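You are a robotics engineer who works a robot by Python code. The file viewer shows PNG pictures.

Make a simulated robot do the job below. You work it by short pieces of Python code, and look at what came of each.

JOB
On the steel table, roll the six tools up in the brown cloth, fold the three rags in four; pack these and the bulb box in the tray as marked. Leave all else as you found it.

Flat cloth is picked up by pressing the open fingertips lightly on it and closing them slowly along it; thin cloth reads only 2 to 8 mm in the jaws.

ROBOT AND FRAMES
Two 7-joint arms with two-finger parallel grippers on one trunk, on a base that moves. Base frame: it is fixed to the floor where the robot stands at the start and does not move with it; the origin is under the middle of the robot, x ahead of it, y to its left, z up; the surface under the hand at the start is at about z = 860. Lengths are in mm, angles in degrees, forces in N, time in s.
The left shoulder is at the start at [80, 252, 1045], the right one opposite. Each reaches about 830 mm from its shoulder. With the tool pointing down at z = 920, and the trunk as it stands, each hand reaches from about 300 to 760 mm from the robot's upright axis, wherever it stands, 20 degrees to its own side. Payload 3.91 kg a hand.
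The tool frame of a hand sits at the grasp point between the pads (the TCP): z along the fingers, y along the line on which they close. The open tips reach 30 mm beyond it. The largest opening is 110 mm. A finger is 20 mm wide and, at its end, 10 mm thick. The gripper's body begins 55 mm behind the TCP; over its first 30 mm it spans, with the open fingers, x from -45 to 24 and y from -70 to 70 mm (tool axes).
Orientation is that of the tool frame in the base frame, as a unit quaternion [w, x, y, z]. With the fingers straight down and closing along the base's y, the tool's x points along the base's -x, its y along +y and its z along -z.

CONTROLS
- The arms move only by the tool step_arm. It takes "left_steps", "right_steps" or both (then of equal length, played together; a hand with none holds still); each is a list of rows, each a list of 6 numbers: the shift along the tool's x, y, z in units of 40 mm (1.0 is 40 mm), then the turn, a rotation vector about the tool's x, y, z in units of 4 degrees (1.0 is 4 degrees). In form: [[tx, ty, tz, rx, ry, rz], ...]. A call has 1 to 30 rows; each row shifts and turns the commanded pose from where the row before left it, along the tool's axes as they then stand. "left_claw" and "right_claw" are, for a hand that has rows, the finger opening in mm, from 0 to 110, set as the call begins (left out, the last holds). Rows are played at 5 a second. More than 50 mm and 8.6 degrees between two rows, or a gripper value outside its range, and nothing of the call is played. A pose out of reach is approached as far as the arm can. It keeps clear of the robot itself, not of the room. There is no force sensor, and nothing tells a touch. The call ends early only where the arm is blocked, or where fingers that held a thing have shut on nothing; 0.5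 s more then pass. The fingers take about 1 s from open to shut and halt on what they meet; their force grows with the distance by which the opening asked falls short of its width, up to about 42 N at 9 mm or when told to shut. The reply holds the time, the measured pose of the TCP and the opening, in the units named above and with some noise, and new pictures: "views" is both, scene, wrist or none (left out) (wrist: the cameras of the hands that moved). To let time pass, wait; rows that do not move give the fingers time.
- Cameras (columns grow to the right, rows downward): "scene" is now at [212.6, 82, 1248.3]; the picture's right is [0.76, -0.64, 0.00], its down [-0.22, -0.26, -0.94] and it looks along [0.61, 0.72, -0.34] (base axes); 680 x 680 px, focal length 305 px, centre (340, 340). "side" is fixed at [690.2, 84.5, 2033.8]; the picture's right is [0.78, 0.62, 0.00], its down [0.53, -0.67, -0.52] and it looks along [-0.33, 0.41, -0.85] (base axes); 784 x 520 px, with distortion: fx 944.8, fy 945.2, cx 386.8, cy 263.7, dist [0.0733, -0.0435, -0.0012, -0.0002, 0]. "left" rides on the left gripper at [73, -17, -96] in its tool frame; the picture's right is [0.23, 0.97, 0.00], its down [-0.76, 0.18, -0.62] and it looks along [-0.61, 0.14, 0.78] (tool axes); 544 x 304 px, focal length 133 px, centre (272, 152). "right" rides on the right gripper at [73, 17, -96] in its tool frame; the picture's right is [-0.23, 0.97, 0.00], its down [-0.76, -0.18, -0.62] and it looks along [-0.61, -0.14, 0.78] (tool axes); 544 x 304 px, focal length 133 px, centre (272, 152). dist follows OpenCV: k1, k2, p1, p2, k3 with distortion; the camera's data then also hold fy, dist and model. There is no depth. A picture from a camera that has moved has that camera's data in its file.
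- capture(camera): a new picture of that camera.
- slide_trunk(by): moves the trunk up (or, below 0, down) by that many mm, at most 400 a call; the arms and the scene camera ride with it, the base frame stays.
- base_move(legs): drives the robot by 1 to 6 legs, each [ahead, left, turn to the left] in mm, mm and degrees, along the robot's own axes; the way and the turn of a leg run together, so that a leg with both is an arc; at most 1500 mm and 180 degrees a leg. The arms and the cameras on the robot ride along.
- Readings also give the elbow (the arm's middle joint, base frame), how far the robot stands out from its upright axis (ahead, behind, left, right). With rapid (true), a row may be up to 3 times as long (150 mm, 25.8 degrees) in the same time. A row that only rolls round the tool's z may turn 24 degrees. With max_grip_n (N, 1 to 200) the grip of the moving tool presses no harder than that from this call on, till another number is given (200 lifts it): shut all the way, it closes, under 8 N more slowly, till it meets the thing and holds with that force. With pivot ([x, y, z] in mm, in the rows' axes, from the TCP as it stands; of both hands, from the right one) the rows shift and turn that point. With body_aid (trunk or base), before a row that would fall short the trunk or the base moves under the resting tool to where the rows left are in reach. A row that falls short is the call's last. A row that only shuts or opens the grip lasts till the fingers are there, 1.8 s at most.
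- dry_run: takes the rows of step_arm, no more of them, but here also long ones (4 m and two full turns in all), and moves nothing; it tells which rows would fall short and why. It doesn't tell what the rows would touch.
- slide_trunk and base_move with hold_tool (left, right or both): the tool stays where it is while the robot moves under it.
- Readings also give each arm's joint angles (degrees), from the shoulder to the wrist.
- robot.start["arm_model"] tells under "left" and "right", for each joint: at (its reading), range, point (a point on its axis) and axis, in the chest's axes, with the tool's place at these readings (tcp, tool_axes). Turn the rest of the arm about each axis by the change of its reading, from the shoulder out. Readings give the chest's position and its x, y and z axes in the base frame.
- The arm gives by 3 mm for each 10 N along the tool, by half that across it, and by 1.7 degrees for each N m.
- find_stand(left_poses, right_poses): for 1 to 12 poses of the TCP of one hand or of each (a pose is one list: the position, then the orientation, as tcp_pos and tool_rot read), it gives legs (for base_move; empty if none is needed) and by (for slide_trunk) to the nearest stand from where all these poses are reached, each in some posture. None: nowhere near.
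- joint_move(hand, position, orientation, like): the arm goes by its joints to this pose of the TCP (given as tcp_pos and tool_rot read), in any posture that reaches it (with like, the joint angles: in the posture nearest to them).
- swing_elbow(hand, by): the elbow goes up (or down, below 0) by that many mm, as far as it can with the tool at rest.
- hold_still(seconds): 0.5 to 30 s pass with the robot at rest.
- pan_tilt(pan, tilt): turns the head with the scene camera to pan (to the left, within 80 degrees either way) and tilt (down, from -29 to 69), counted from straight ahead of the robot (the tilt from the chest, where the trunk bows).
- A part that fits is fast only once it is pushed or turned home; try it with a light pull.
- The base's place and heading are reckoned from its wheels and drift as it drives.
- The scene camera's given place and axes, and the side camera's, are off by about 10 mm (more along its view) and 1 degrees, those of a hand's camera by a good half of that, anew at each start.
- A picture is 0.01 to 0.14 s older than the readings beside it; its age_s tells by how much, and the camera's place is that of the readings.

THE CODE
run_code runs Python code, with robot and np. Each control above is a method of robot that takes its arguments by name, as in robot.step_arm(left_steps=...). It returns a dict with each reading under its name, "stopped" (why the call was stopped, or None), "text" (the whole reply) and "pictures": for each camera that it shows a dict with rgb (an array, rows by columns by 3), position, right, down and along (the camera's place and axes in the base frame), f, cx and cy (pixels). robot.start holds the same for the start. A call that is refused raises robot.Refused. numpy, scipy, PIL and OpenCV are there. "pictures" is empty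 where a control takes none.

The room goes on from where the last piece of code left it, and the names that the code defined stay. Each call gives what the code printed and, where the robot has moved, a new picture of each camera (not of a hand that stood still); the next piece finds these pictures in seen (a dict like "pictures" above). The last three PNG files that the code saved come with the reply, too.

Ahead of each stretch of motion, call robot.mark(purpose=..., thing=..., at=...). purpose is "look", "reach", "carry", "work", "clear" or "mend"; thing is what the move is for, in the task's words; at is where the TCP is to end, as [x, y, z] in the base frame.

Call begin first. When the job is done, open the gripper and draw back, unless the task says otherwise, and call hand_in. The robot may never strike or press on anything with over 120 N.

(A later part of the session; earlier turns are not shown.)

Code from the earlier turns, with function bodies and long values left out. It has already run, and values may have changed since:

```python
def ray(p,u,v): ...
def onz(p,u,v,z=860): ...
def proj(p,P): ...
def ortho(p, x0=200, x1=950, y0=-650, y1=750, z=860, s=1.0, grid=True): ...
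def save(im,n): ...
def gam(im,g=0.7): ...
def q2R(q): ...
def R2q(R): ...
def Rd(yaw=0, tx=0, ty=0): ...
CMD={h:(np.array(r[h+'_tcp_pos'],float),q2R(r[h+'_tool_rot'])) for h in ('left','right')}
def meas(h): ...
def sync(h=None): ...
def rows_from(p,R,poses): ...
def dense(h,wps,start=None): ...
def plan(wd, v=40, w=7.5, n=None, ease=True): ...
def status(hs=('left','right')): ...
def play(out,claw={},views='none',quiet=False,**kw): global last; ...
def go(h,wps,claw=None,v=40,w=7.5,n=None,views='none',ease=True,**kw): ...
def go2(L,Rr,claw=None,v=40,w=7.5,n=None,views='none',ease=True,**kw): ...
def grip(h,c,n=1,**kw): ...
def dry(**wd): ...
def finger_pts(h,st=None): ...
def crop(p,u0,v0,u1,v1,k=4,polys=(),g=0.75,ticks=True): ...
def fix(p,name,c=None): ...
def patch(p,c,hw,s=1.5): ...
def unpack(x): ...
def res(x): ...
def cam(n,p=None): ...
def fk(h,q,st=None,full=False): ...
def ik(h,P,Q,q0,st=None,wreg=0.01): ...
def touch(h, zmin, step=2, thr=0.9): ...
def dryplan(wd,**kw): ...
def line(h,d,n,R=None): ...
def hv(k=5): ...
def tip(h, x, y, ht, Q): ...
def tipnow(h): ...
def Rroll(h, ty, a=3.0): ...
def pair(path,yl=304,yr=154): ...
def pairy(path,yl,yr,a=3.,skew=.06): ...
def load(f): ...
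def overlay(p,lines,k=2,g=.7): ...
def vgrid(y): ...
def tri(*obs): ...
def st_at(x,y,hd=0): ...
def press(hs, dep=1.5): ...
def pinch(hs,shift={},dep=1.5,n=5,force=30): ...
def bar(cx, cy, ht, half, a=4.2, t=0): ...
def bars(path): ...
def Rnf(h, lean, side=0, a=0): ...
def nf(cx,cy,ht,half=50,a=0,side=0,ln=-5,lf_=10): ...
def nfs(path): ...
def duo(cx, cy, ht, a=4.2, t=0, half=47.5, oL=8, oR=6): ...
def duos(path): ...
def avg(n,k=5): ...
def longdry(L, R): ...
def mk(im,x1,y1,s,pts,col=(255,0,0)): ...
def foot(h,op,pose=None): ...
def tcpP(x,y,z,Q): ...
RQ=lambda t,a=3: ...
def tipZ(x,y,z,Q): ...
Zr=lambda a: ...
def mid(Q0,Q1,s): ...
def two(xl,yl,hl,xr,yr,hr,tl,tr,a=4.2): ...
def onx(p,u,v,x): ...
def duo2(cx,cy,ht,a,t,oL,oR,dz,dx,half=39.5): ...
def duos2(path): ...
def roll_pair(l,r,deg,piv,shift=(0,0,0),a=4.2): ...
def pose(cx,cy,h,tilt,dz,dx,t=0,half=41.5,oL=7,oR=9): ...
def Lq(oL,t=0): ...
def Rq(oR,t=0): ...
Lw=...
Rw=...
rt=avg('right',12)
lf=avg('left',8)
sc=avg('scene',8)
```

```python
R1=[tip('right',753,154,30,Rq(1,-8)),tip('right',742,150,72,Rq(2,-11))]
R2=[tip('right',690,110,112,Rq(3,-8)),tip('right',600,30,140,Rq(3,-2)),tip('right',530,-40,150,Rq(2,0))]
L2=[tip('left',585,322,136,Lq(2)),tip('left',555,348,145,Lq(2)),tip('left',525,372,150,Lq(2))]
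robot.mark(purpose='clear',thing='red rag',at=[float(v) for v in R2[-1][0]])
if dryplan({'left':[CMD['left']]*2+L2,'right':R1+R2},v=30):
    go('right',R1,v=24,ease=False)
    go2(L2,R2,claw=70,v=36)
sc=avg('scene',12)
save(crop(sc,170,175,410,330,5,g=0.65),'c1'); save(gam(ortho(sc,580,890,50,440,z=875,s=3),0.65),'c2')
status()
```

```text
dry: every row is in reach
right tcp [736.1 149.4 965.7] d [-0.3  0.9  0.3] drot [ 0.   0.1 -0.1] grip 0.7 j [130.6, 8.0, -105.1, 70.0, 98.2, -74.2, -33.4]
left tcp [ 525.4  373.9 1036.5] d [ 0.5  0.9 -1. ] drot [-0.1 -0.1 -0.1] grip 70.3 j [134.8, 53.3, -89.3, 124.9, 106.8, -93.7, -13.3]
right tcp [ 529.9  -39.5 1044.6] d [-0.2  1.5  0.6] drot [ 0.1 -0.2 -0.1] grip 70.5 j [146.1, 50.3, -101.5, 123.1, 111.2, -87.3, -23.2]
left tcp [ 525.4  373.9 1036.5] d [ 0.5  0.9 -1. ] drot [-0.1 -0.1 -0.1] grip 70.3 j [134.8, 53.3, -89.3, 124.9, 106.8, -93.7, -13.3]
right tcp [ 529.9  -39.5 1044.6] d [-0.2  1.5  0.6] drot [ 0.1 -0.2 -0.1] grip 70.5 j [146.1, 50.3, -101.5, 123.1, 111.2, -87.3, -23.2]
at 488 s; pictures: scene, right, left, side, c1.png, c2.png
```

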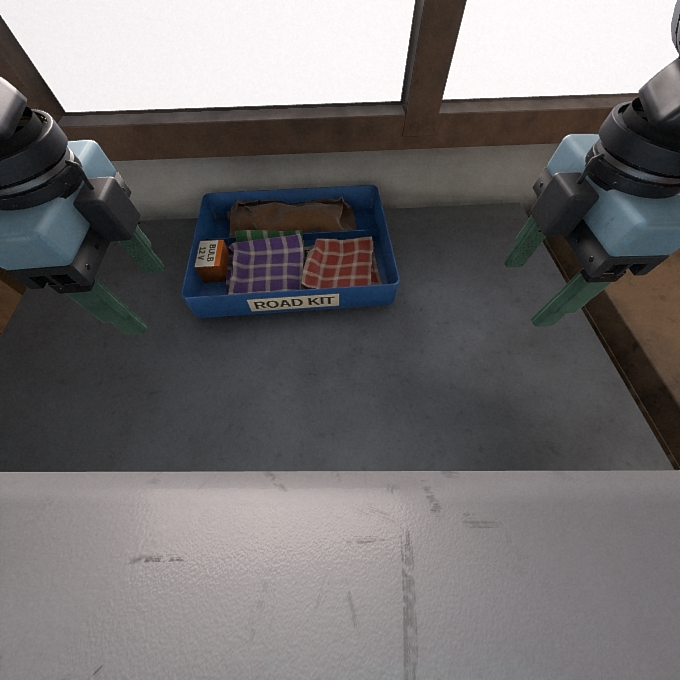

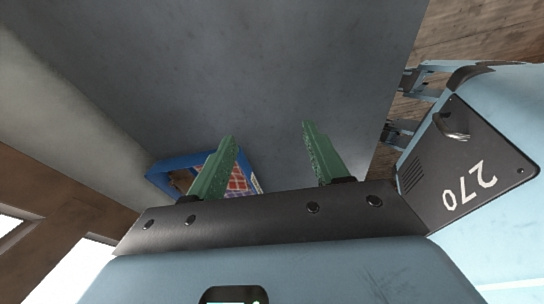

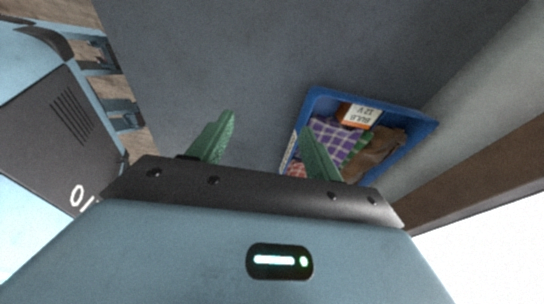

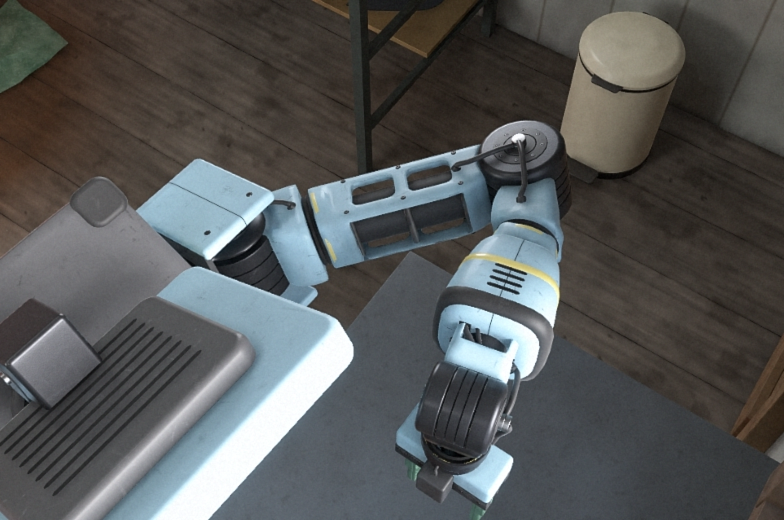

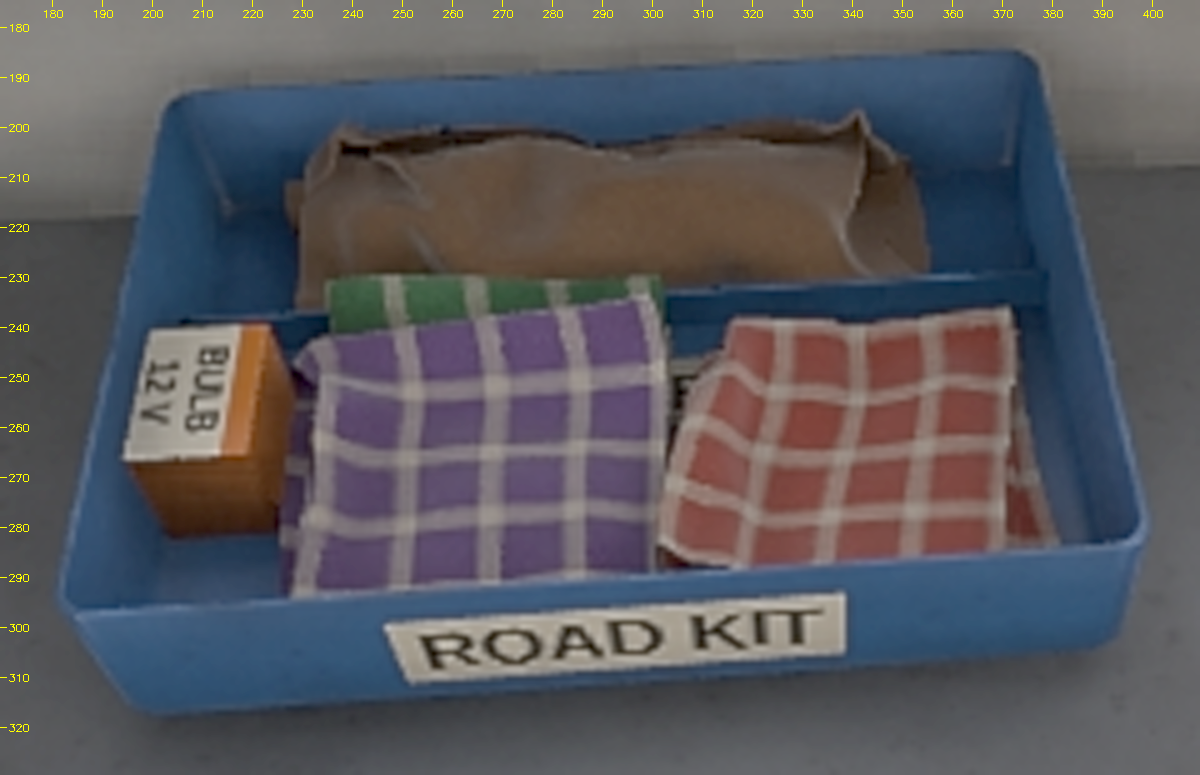

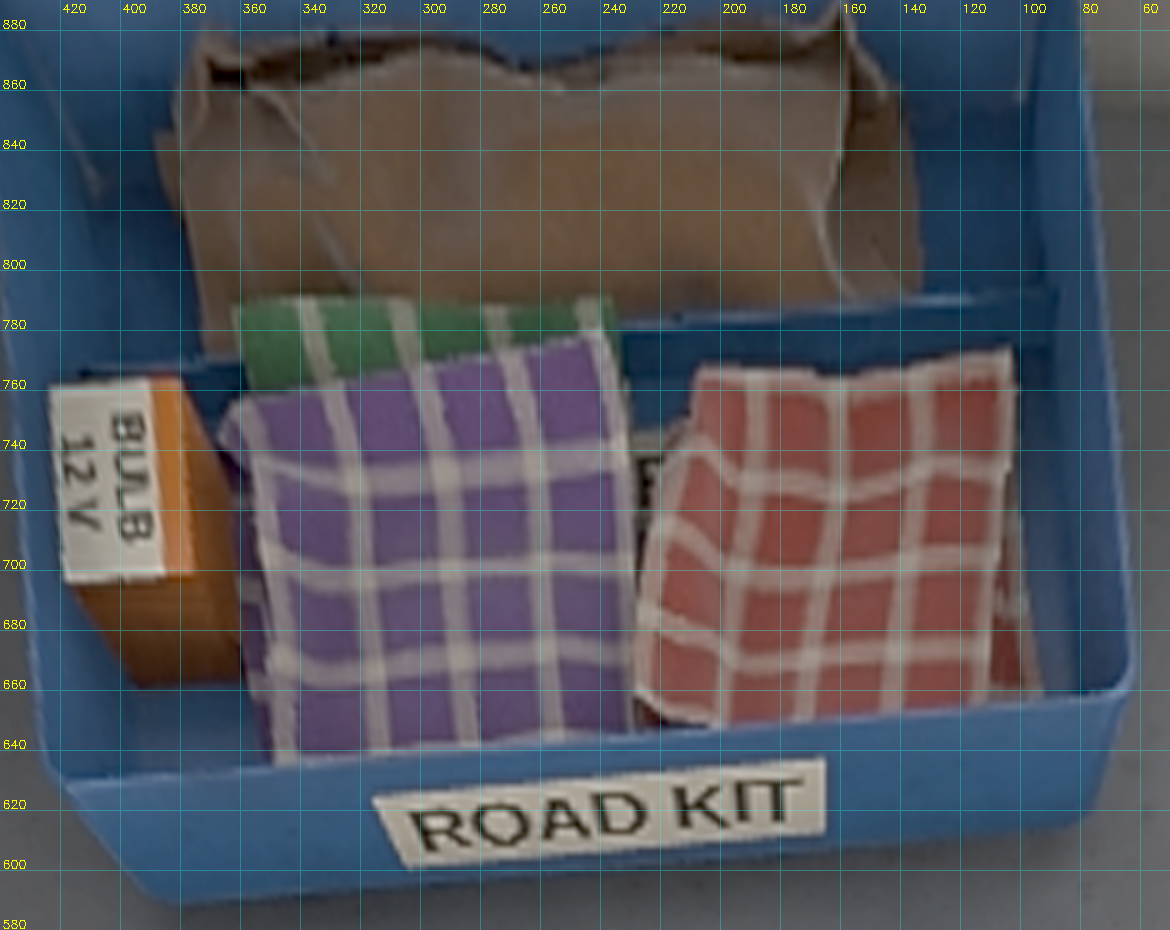

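Request:
hand_in()

```text
Handed in.
```

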